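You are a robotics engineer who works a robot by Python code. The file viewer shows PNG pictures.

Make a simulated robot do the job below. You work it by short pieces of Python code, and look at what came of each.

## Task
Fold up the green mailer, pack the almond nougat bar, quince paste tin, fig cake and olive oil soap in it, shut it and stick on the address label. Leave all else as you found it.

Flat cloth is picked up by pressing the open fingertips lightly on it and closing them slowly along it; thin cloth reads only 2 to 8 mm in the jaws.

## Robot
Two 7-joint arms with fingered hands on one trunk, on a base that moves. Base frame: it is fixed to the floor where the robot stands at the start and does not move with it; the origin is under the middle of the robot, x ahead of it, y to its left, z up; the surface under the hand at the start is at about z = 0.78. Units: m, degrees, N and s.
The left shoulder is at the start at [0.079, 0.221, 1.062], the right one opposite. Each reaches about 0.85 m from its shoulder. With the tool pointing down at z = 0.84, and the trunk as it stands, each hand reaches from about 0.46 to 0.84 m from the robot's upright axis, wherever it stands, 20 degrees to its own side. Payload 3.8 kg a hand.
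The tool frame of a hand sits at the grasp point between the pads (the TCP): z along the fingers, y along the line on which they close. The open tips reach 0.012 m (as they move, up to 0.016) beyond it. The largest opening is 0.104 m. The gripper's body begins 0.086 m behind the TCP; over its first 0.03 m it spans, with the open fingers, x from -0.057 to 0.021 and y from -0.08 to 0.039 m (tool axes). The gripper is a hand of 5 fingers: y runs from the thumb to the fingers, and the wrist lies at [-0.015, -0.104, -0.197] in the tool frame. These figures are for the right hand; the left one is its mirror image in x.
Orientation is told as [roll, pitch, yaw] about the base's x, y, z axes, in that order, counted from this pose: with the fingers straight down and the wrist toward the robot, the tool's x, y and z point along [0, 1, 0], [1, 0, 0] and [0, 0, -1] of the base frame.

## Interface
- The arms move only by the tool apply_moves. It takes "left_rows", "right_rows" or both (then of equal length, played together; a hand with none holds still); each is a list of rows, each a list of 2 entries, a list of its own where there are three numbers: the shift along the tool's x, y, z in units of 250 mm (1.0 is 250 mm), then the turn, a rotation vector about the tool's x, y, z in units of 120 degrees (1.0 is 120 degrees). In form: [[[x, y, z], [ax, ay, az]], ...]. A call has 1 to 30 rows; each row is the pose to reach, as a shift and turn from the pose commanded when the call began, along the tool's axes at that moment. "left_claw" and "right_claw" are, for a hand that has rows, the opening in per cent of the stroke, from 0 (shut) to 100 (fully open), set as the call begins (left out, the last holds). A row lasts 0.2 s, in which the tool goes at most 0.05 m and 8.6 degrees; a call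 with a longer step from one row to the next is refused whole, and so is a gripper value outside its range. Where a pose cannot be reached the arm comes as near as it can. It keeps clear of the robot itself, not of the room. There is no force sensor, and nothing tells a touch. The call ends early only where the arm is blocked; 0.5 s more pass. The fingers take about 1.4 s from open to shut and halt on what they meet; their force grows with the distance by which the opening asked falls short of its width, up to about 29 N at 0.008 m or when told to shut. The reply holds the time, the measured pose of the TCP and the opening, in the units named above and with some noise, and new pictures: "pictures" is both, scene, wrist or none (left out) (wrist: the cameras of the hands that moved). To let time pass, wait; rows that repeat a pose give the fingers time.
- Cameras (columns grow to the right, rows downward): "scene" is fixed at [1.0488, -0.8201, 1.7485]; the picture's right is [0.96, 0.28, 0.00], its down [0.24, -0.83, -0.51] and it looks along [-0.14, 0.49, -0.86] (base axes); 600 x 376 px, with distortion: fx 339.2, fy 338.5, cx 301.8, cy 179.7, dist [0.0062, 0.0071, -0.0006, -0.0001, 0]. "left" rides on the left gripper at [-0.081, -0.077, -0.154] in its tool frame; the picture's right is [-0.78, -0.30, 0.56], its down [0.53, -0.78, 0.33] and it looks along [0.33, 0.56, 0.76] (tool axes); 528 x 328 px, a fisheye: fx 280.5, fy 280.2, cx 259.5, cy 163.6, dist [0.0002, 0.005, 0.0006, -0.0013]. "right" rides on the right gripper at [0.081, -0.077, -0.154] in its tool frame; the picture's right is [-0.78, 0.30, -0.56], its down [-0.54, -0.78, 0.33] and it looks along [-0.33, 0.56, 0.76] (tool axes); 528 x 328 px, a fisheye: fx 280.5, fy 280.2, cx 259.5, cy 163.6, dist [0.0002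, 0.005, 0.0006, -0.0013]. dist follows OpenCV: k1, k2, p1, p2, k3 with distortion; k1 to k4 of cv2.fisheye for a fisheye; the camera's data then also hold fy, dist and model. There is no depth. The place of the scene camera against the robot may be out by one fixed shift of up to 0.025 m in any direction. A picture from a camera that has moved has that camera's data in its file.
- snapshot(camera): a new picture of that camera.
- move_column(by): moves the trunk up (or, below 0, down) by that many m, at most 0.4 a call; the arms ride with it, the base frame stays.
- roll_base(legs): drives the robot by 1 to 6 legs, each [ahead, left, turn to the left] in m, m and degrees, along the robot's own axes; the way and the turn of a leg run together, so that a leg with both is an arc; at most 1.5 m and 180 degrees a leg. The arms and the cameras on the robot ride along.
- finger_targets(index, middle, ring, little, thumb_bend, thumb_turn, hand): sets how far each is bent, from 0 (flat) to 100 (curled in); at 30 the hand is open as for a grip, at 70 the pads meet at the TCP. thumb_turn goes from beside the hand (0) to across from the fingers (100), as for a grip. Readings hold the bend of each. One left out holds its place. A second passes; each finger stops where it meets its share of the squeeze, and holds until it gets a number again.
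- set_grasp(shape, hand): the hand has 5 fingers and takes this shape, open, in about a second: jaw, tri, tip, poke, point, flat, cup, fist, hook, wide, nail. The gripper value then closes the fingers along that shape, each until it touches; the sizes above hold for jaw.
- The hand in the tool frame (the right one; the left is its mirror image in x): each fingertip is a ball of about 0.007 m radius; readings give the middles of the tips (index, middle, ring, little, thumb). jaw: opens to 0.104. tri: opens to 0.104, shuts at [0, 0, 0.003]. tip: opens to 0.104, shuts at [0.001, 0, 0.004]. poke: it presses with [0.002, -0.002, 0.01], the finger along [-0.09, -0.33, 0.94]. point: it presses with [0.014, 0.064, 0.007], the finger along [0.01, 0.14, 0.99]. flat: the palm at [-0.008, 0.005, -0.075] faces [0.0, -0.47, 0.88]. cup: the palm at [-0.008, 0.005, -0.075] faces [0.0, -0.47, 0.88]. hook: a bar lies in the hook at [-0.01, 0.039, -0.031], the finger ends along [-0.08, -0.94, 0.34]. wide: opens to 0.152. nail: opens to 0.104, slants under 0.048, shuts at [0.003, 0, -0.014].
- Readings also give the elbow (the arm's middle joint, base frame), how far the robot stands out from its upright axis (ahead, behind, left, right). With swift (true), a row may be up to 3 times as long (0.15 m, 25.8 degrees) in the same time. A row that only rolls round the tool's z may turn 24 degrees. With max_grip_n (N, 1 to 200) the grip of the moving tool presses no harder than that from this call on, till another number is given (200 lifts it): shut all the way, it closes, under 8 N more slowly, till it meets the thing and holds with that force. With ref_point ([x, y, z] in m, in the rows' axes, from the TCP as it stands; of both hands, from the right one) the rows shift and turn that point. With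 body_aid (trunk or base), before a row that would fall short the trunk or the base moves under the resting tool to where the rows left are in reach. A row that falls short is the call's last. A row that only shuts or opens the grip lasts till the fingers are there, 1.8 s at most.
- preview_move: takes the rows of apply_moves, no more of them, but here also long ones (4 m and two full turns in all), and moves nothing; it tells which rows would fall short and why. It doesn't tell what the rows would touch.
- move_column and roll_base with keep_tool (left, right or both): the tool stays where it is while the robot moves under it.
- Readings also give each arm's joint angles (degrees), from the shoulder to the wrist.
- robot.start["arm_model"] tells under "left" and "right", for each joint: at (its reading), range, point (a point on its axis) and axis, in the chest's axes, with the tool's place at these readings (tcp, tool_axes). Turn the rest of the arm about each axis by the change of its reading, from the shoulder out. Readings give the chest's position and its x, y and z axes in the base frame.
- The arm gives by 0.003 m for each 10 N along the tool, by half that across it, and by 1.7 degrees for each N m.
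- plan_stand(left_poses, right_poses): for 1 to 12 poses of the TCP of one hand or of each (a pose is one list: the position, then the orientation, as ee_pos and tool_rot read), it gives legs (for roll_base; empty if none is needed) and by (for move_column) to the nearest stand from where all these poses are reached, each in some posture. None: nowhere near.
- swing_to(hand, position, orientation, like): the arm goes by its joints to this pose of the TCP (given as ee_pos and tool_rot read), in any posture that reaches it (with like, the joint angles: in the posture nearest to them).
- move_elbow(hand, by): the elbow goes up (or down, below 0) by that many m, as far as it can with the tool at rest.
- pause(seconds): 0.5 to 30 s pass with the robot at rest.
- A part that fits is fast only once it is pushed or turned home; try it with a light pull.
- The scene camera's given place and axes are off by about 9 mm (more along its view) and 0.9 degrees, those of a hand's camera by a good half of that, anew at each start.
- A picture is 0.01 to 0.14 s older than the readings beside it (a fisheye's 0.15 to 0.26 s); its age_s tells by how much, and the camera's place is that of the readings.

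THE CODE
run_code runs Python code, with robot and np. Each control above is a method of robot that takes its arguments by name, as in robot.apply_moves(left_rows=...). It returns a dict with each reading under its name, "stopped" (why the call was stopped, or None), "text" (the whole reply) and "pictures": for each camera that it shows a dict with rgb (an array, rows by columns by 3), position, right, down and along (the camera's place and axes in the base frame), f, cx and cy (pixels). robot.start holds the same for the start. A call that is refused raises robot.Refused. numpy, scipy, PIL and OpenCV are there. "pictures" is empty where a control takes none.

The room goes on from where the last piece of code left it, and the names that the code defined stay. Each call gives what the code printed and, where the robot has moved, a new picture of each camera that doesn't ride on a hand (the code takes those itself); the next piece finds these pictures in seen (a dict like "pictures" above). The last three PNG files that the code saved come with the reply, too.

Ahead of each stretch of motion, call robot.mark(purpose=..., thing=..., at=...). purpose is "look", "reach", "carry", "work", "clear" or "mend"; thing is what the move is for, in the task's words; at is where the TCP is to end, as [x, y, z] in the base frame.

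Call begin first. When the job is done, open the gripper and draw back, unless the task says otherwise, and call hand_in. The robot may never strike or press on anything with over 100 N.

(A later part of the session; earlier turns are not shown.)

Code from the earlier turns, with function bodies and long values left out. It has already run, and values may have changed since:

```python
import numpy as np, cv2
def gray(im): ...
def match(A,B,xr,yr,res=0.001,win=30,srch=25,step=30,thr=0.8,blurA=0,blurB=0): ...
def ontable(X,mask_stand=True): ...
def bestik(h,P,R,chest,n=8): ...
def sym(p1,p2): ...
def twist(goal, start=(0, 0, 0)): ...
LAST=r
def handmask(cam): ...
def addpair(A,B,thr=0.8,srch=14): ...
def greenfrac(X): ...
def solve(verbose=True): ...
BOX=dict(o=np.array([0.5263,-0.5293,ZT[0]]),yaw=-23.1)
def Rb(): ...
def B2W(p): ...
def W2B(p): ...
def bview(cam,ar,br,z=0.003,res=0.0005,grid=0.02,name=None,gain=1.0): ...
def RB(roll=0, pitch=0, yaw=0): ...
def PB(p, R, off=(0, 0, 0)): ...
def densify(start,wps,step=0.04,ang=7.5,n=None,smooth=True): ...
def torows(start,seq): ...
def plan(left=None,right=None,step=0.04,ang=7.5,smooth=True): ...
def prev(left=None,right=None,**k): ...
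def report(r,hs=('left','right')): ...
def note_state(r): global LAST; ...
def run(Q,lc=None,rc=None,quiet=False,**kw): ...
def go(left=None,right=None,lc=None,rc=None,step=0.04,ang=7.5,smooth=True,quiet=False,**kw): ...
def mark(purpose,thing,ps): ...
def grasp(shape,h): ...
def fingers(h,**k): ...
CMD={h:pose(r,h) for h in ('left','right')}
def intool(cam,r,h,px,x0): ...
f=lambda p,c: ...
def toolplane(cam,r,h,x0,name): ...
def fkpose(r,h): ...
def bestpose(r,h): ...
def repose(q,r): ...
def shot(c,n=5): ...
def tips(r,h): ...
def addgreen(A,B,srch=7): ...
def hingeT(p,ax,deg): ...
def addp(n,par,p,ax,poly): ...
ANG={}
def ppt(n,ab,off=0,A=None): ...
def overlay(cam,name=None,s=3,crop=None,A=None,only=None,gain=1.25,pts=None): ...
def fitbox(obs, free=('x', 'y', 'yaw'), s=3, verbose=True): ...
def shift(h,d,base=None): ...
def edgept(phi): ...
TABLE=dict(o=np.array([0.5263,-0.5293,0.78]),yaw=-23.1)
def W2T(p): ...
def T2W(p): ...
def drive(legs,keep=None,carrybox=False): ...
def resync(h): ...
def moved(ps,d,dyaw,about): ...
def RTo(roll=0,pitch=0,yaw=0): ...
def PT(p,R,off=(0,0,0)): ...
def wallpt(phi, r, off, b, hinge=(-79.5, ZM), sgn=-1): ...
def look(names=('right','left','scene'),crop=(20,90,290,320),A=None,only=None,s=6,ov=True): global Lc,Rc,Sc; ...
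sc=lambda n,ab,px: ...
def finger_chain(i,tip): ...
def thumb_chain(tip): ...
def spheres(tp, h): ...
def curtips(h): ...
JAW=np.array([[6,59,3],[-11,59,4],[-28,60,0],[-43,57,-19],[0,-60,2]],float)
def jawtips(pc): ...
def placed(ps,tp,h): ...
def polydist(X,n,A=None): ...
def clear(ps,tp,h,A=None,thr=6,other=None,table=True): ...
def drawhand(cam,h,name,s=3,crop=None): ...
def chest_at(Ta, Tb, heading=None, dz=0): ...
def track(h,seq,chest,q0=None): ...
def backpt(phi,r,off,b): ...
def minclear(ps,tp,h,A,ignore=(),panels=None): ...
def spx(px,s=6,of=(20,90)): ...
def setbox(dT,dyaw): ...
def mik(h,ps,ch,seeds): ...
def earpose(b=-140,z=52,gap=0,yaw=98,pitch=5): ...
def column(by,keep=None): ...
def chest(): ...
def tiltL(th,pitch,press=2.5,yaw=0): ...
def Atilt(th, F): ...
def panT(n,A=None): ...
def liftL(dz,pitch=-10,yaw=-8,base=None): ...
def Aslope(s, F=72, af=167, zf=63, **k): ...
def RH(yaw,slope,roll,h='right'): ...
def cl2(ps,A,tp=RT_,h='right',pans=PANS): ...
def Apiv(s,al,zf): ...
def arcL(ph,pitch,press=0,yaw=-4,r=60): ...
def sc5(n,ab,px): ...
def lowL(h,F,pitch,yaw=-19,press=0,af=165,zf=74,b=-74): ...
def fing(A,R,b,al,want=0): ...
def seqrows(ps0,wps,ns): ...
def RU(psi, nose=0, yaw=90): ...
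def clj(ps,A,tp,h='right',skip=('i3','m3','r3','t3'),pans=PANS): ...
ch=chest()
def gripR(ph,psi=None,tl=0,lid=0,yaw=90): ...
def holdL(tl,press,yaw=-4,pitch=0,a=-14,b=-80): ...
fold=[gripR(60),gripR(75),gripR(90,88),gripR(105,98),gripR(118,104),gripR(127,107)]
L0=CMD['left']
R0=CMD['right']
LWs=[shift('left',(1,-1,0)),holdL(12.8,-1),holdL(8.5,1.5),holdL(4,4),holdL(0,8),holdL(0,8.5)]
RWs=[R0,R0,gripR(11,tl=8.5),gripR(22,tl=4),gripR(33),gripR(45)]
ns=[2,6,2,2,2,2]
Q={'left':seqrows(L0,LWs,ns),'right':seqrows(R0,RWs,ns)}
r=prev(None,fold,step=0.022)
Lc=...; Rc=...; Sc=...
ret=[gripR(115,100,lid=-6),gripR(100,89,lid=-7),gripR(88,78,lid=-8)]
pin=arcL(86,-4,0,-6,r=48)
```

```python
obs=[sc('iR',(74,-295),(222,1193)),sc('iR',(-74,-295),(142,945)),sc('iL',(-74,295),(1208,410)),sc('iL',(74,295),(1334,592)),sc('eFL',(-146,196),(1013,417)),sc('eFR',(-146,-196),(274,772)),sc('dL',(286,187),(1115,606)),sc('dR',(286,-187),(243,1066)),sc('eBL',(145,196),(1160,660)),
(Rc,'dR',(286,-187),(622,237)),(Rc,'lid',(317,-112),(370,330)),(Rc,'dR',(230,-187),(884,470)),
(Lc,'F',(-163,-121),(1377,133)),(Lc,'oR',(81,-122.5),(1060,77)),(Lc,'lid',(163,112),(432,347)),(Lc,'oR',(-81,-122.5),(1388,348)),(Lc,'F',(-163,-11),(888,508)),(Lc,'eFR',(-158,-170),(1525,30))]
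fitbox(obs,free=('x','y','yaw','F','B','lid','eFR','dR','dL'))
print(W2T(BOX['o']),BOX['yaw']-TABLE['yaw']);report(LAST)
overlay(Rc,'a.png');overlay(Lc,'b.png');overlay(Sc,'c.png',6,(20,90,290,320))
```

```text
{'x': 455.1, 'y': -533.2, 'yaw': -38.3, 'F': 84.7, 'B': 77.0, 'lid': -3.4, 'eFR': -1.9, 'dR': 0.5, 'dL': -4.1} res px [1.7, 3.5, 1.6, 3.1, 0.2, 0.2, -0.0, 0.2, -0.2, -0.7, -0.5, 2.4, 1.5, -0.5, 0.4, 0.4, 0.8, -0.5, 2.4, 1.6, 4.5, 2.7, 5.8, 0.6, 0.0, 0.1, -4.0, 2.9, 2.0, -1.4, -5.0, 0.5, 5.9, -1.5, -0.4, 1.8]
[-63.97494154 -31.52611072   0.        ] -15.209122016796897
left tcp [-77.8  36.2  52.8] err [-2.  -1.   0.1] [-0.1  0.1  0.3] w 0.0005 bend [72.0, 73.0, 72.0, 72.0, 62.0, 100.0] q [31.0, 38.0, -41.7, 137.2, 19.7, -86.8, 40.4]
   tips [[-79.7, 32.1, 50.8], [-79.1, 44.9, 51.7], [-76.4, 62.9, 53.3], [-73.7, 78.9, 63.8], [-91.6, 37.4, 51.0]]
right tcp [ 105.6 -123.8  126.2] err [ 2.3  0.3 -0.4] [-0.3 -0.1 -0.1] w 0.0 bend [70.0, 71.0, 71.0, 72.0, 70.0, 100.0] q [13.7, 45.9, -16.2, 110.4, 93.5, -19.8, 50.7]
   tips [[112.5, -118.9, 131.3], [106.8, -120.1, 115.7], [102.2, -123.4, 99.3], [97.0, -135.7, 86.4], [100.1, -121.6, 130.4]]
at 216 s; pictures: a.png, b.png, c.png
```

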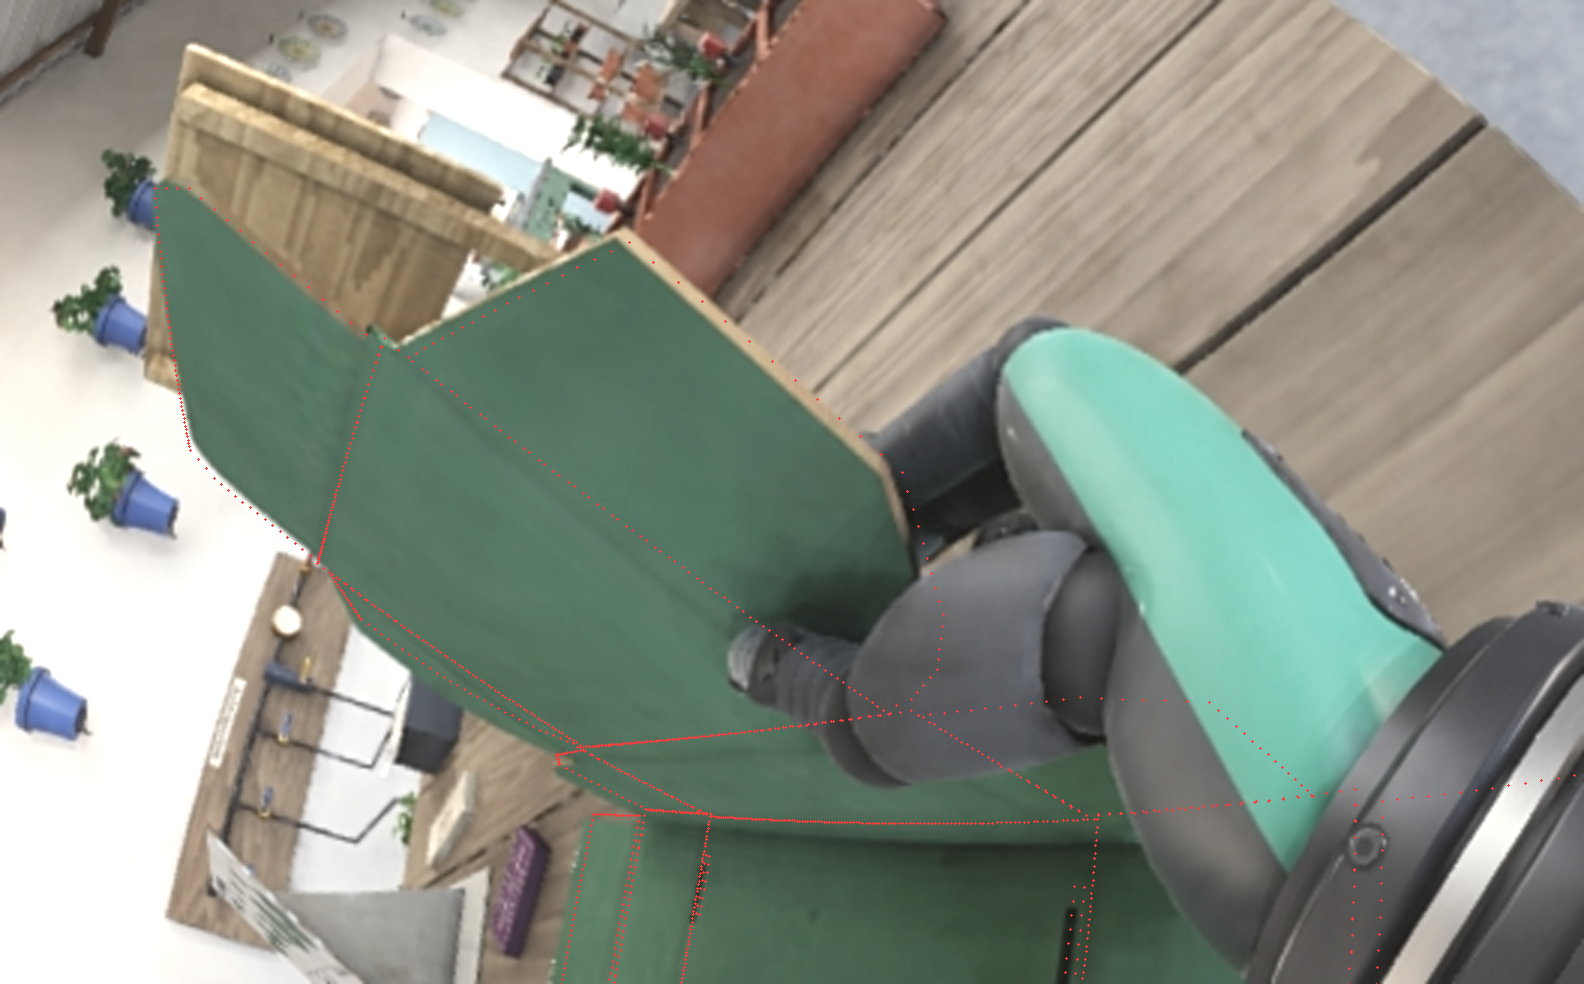

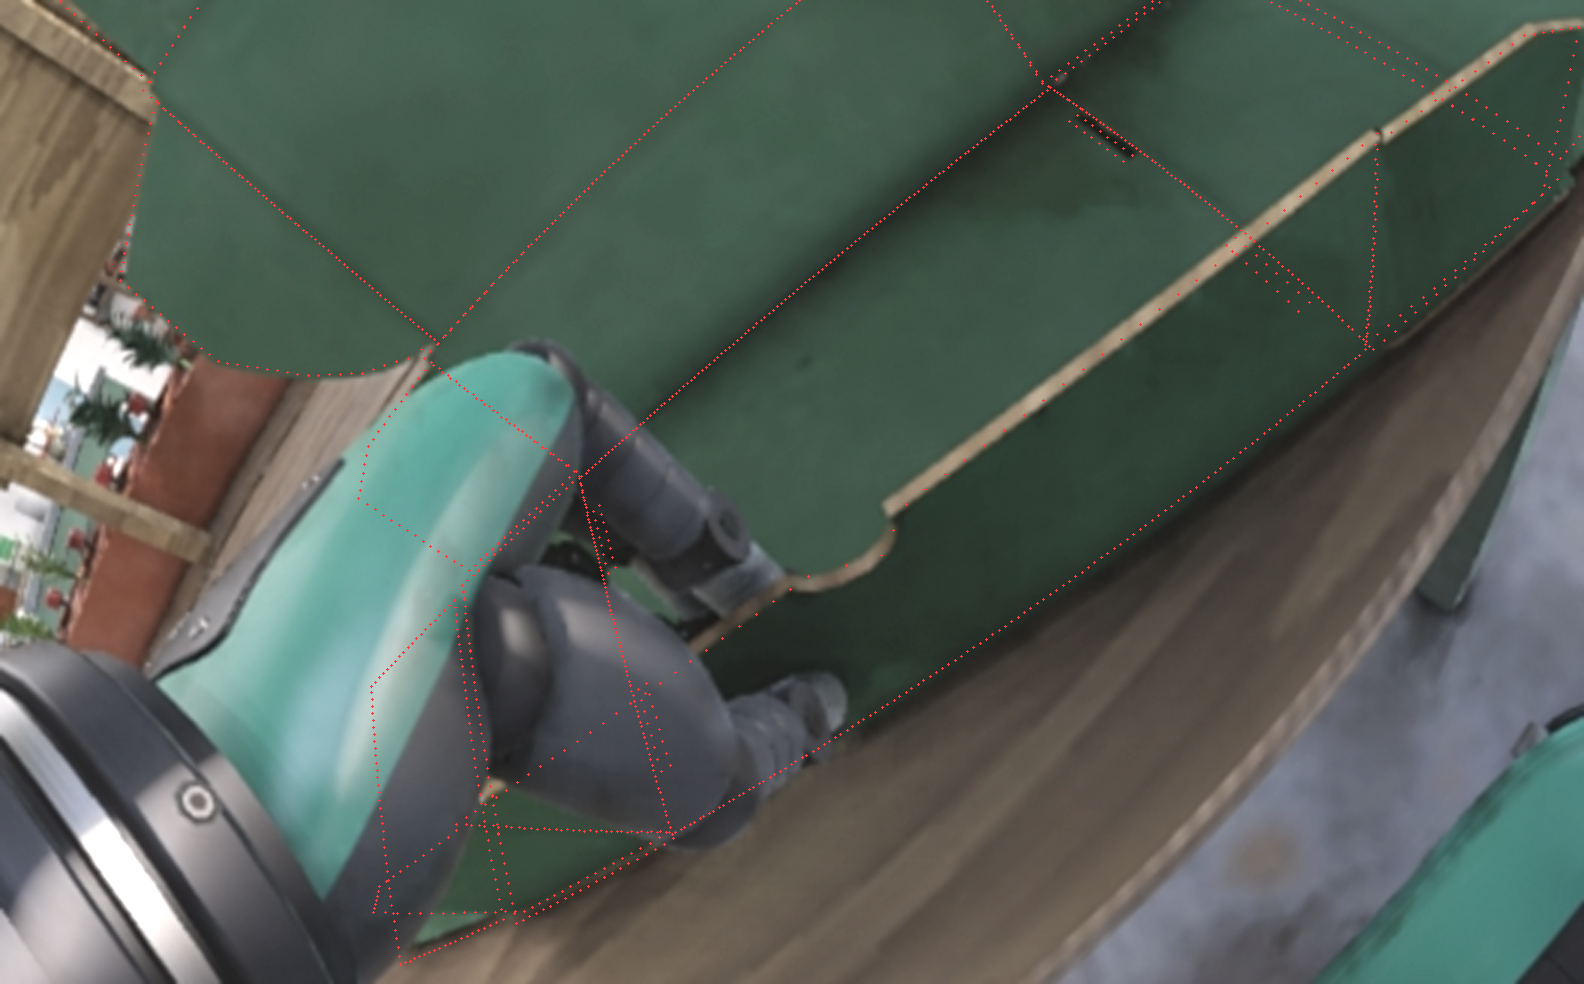

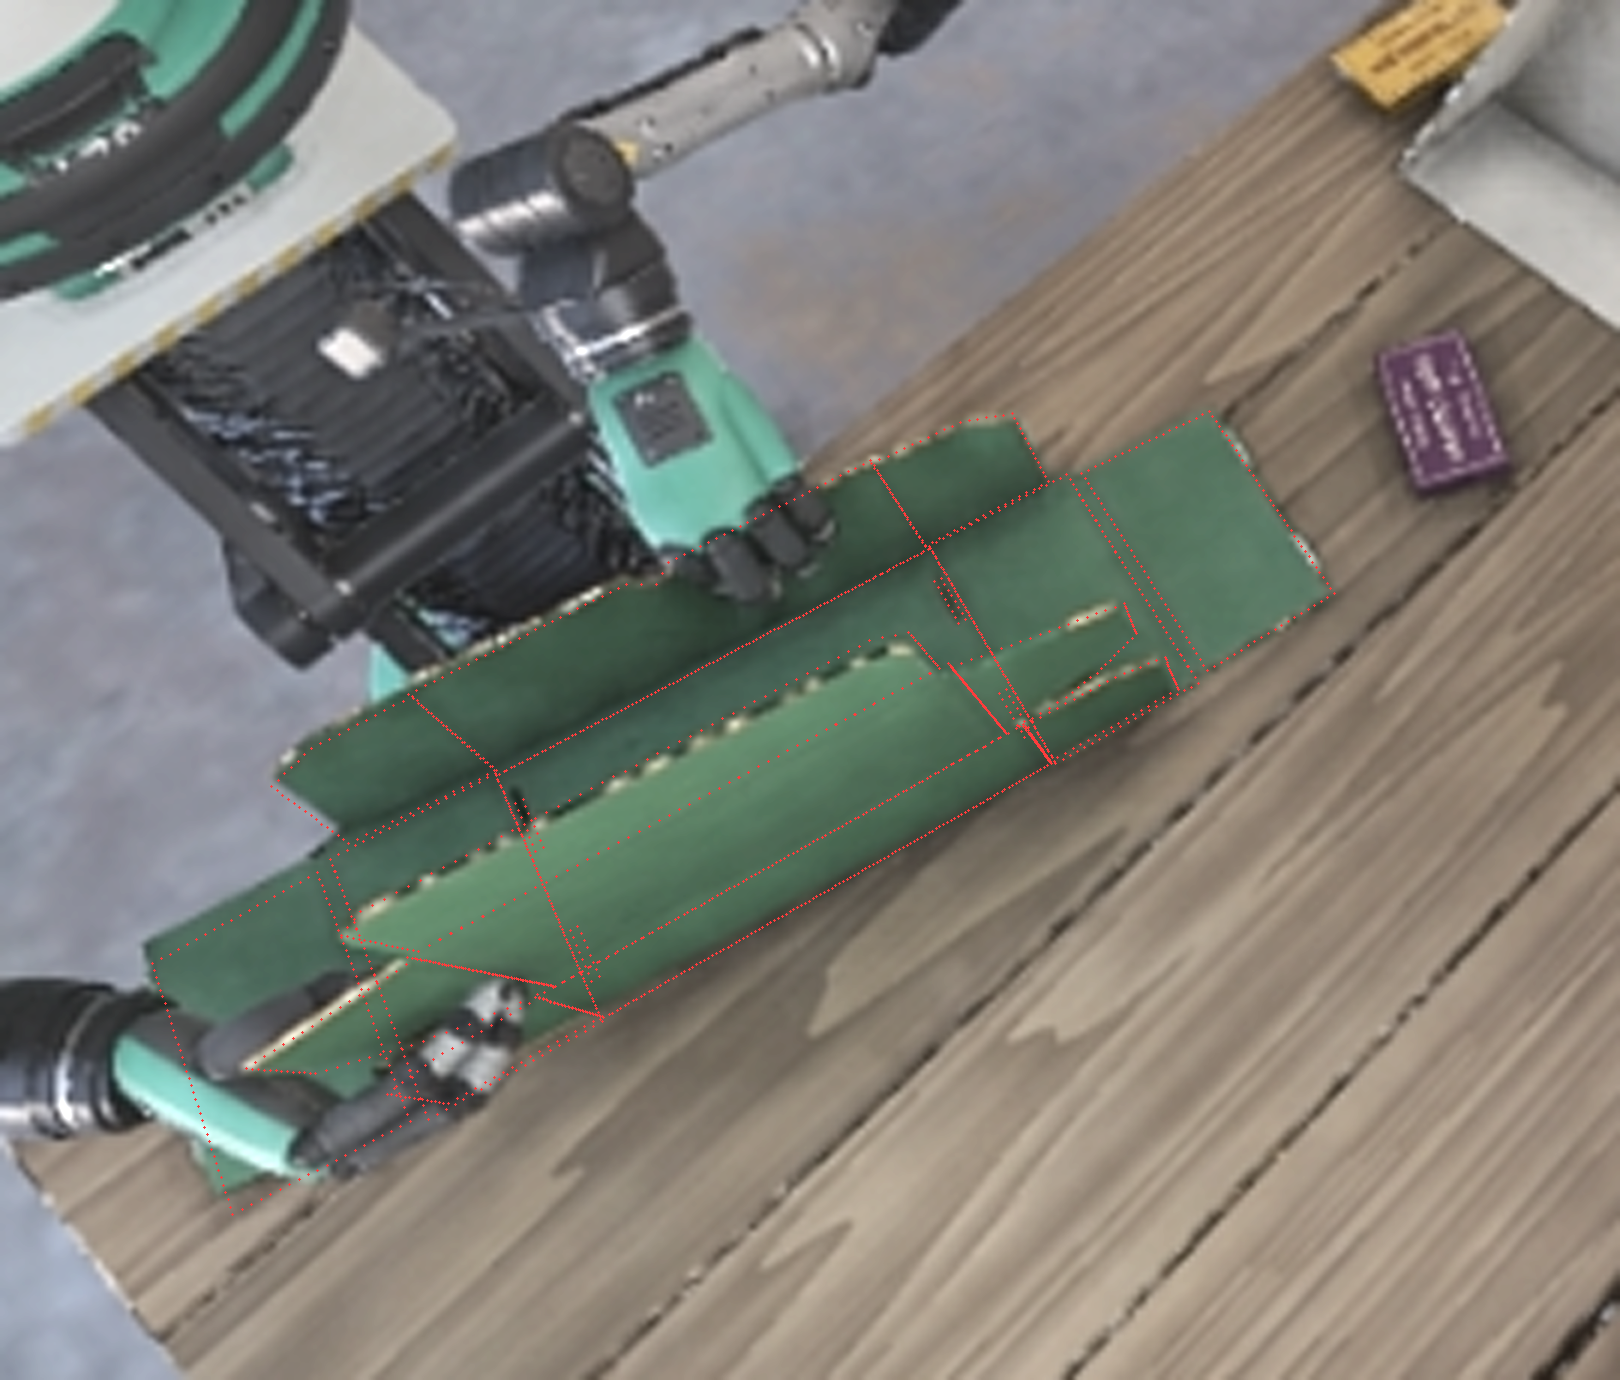

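```python
fitbox(obs,free=('x','y','yaw','rx','ry','tz','F','B','lid','eFR','dR','dL'))
print(W2T(BOX['o']),BOX['yaw']-TABLE['yaw']);report(LAST)
for ab in ((-79.5,-122),(-79.5,122),(79.5,-122),(79.5,122)):print(ab,ppt('base',ab).round(1))
Tl=panT('lid');pw=tips(LAST,'right');pm=W2B((pw[0]+pw[1]+2*pw[4])/4)*1000;print('right pinch in lid frame',(np.linalg.inv(Tl)@np.r_[pm,1])[:3].round(1))
Tl=panT('F');pw=tips(LAST,'left');pm=W2B((pw[0]+pw[1]+2*pw[4])/4)*1000;print('left pinch in F frame',(np.linalg.inv(Tl)@np.r_[pm,1])[:3].round(1))
overlay(Rc,'a.png');overlay(Sc,'c.png',6,(20,90,290,320))
```

```text
{'x': 451.8, 'y': -530.5, 'yaw': -39.3, 'rx': -0.6, 'ry': -0.6, 'tz': 3.0, 'F': 88.1, 'B': 78.1, 'lid': -8.6, 'eFR': -0.4, 'dR': -3.3, 'dL': -1.9} res px [-1.1, 0.4, 0.2, -0.2, 0.6, 0.3, -0.3, 0.4, 0.6, -0.6, -0.9, 0.7, 1.4, -0.5, -0.1, 0.7, -0.1, -1.4, -1.3, -3.4, 0.8, 1.3, 0.7, 0.5, -0.1, -0.3, -1.7, 1.2, 0.2, -0.6, -0.9, 4.6, 0.4, 0.1, 0.4, -0.5]
[-68.04917337 -30.30271084   0.        ] -16.168693242917996
left tcp [-74.1  34.8  52.8] err [-2.  -1.   0.1] [-0.1  0.1  0.3] w 0.0005 bend [72.0, 73.0, 72.0, 72.0, 62.0, 100.0] q [31.0, 38.0, -41.7, 137.2, 19.7, -86.8, 40.4]
   tips [[-76.0, 30.7, 50.8], [-75.6, 43.5, 51.7], [-73.2, 61.5, 53.3], [-70.8, 77.7, 63.8], [-88.0, 35.9, 51.0]]
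right tcp [ 111.9 -122.1  126.2] err [ 2.2  0.3 -0.4] [-0.3 -0.1 -0.1] w 0.0 bend [70.0, 71.0, 71.0, 72.0, 70.0, 100.0] q [13.7, 45.9, -16.2, 110.4, 93.5, -19.8, 50.7]
   tips [[118.7, -117.0, 131.3], [113.0, -118.3, 115.7], [108.5, -121.7, 99.3], [103.5, -134.1, 86.4], [106.4, -119.9, 130.4]]
(-79.5, -122) [ -79.5 -122.     5.2]
(-79.5, 122) [-79.5 122.    2.7]
(79.5, -122) [  79.5 -122.     6.9]
(79.5, 122) [ 79.5 122.    4.4]
right pinch in lid frame [ 204.1 -120.     0.3]
left pinch in F frame [-127.1   36.     1.6]
at 216 s; pictures: a.png, c.png
```

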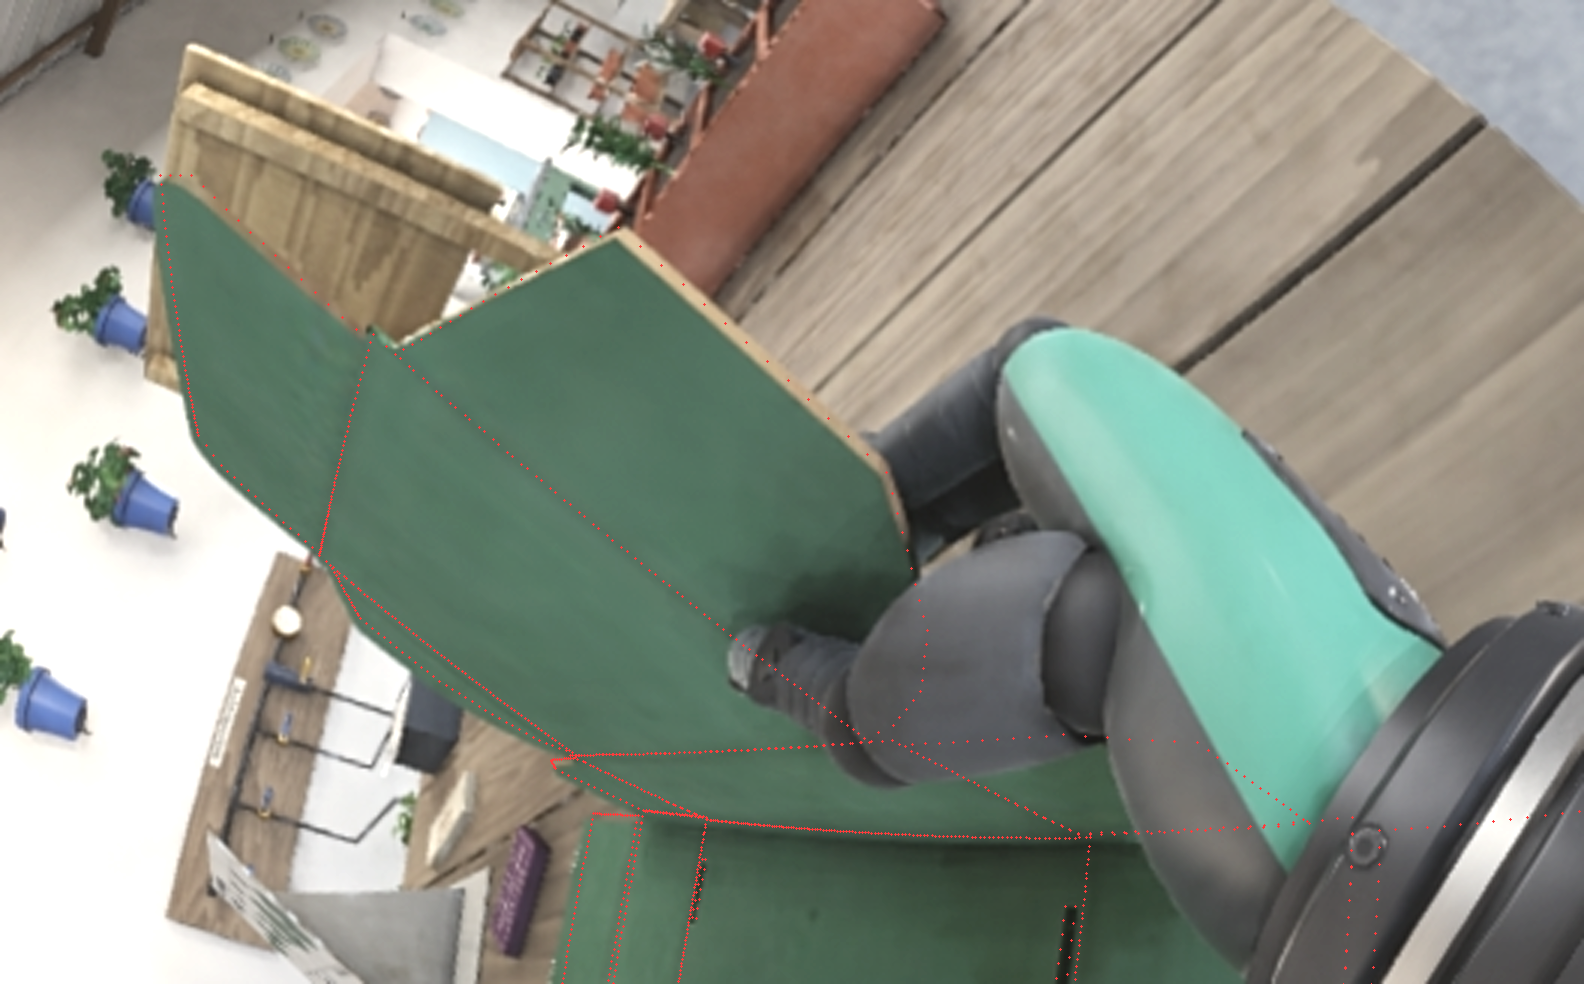

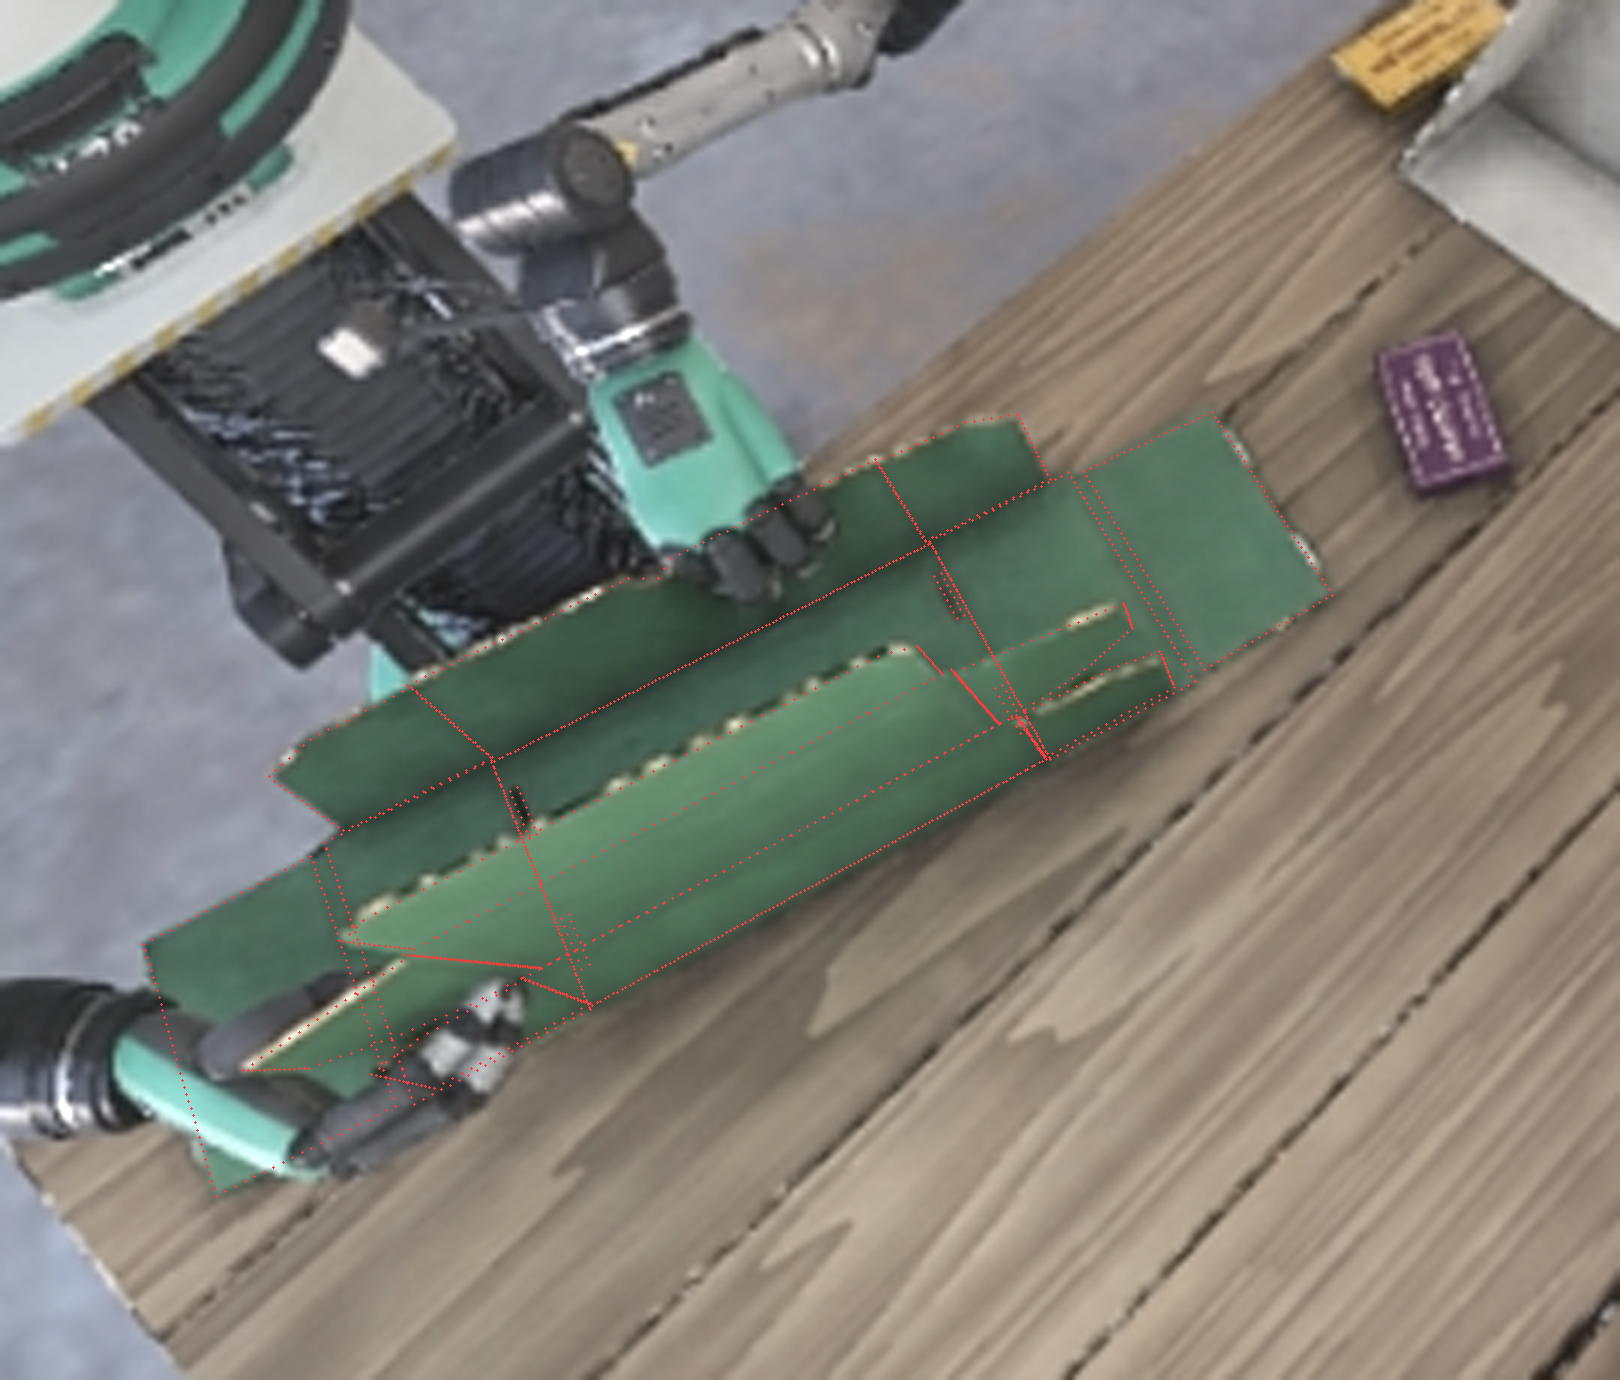

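```python
resync('left');resync('right')
oB=T2W((-172,-42,0))
mark('carry','green mailer (to the table edge)',B2W(np.array([-0.17,0,0.05])))
drive([[-0.09,0,0]],carrybox=True)
resync('left');resync('right')
oA=BOX['o'].copy();yA=BOX['yaw'];yB=TABLE['yaw'];pL=W2B(CMD['left'][0])*1000;pR=W2B(CMD['right'][0])*1000
LW=[];RW=[]
for t in (0.34,0.67,1):
    BOX['o']=oA+(oB-oA)*t;BOX['yaw']=yA+(yB-yA)*t
    LW.append(PB((pL[0]+0.5*t,pL[1],pL[2]-2*min(1,2*t)),RB(0,-4,-3-5*t)))
    ph=78+10*t;g=gripR(ph,78+3*t,lid=-7);RW.append(shift('right',(0,0,-1),g))
ch=chest();print(track('left',LW,ch),track('right',RW,ch))
r=prev(LW,RW,step=0.015,ang=4)
if 'every row' in r['text']:
    mark('carry','green mailer (square it)',LW[-1])
    go(LW,RW,step=0.015,ang=4)
    ANG.update(rx=0,ry=0,tz=0,B=88,lid=-7,F=88,dR=0,dL=0)
    look()
```

```text
base [ -0.0769  -0.3212 -23.3   ] T [-636.  -45.    2.] None
left tcp [-74.5  34.7  50.5] err [-0.6 -0.4 -2.5] [0.  0.3 0.2] w 0.0001 bend [72.0, 73.0, 72.0, 72.0, 62.0, 100.0] q [31.0, 38.0, -41.7, 137.2, 19.7, -86.8, 40.4]
   tips [[-77.1, 30.2, 48.9], [-76.8, 45.4, 48.7], [-74.5, 61.0, 51.4], [-72.7, 77.1, 63.5], [-89.2, 35.3, 49.2]]
right tcp [ 111.  -121.5  124.2] err [-0.6  0.2 -2.6] [0.1 0.2 0.2] w 0.0 bend [70.0, 71.0, 71.0, 72.0, 70.0, 100.0] q [13.6, 45.9, -16.2, 110.4, 93.5, -19.7, 50.7]
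   tips [[118.1, -118.0, 128.6], [111.1, -118.1, 109.4], [107.1, -122.7, 98.1], [102.4, -133.9, 84.1], [104.6, -119.6, 127.0]]
[(0, 0, [31, 35, -45, 138, 14, -90, 44]), (0, 0, [31, 32, -48, 139, 9, -95, 48]), (0, 0, [31, 29, -51, 139, 3, -99, 52])] [(0, 0, [15, 44, -16, 109, 98, -23, 45]), (0, 0, [17, 41, -14, 105, 105, -31, 35]), (0, 0, [20, 39, -14, 101, 110, -38, 29])]
4 rows: every row is in reach
left fingertips at the last pose, as now bent (base frame): [[0.29, -0.442, 0.827], [0.298, -0.428, 0.827], [0.308, -0.416, 0.829], [0.316, -0.402, 0.841], [0.282, -0.431, 0.827]]
right fingertips at the last pose, as now bent (base frame): [[0.39, -0.646, 0.916], [0.386, -0.643, 0.898], [0.381, -0.646, 0.884], [0.372, -0.655, 0.87], [0.378, -0.642, 0.913]]
MSG ["left joints allow a turn about the tool's z of: [250.0, -40.0]", "right joints allow a turn about the tool's z of: [150.0, -110.0]"]
left tcp [-77.3  34.6  51.1] err [-2.8  0.1  2. ] [-0.  -0.1  0. ] w 0.0001 bend [72.0, 73.0, 72.0, 72.0, 62.0, 100.0] q [30.8, 29.0, -51.1, 139.0, 3.4, -99.6, 51.3]
   tips [[-80.1, 30.7, 49.0], [-78.9, 46.3, 50.7], [-74.3, 61.1, 51.7], [-71.1, 76.9, 63.9], [-91.7, 35.7, 48.1]]
right tcp [  83.5 -122.4  133.6] err [-4.1 -0.7  2.7] [-0.1 -0.7  0. ] w 0.0 bend [71.0, 71.0, 71.0, 72.0, 70.0, 100.0] q [19.9, 38.0, -13.1, 100.9, 109.2, -38.9, 28.5]
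   tips [[89.7, -120.6, 140.4], [85.9, -119.5, 121.3], [84.0, -123.7, 107.1], [78.8, -135.5, 93.0], [77.0, -121.2, 134.9]]
at 219 s; pictures: scene, a.png, b.png, c.png
```

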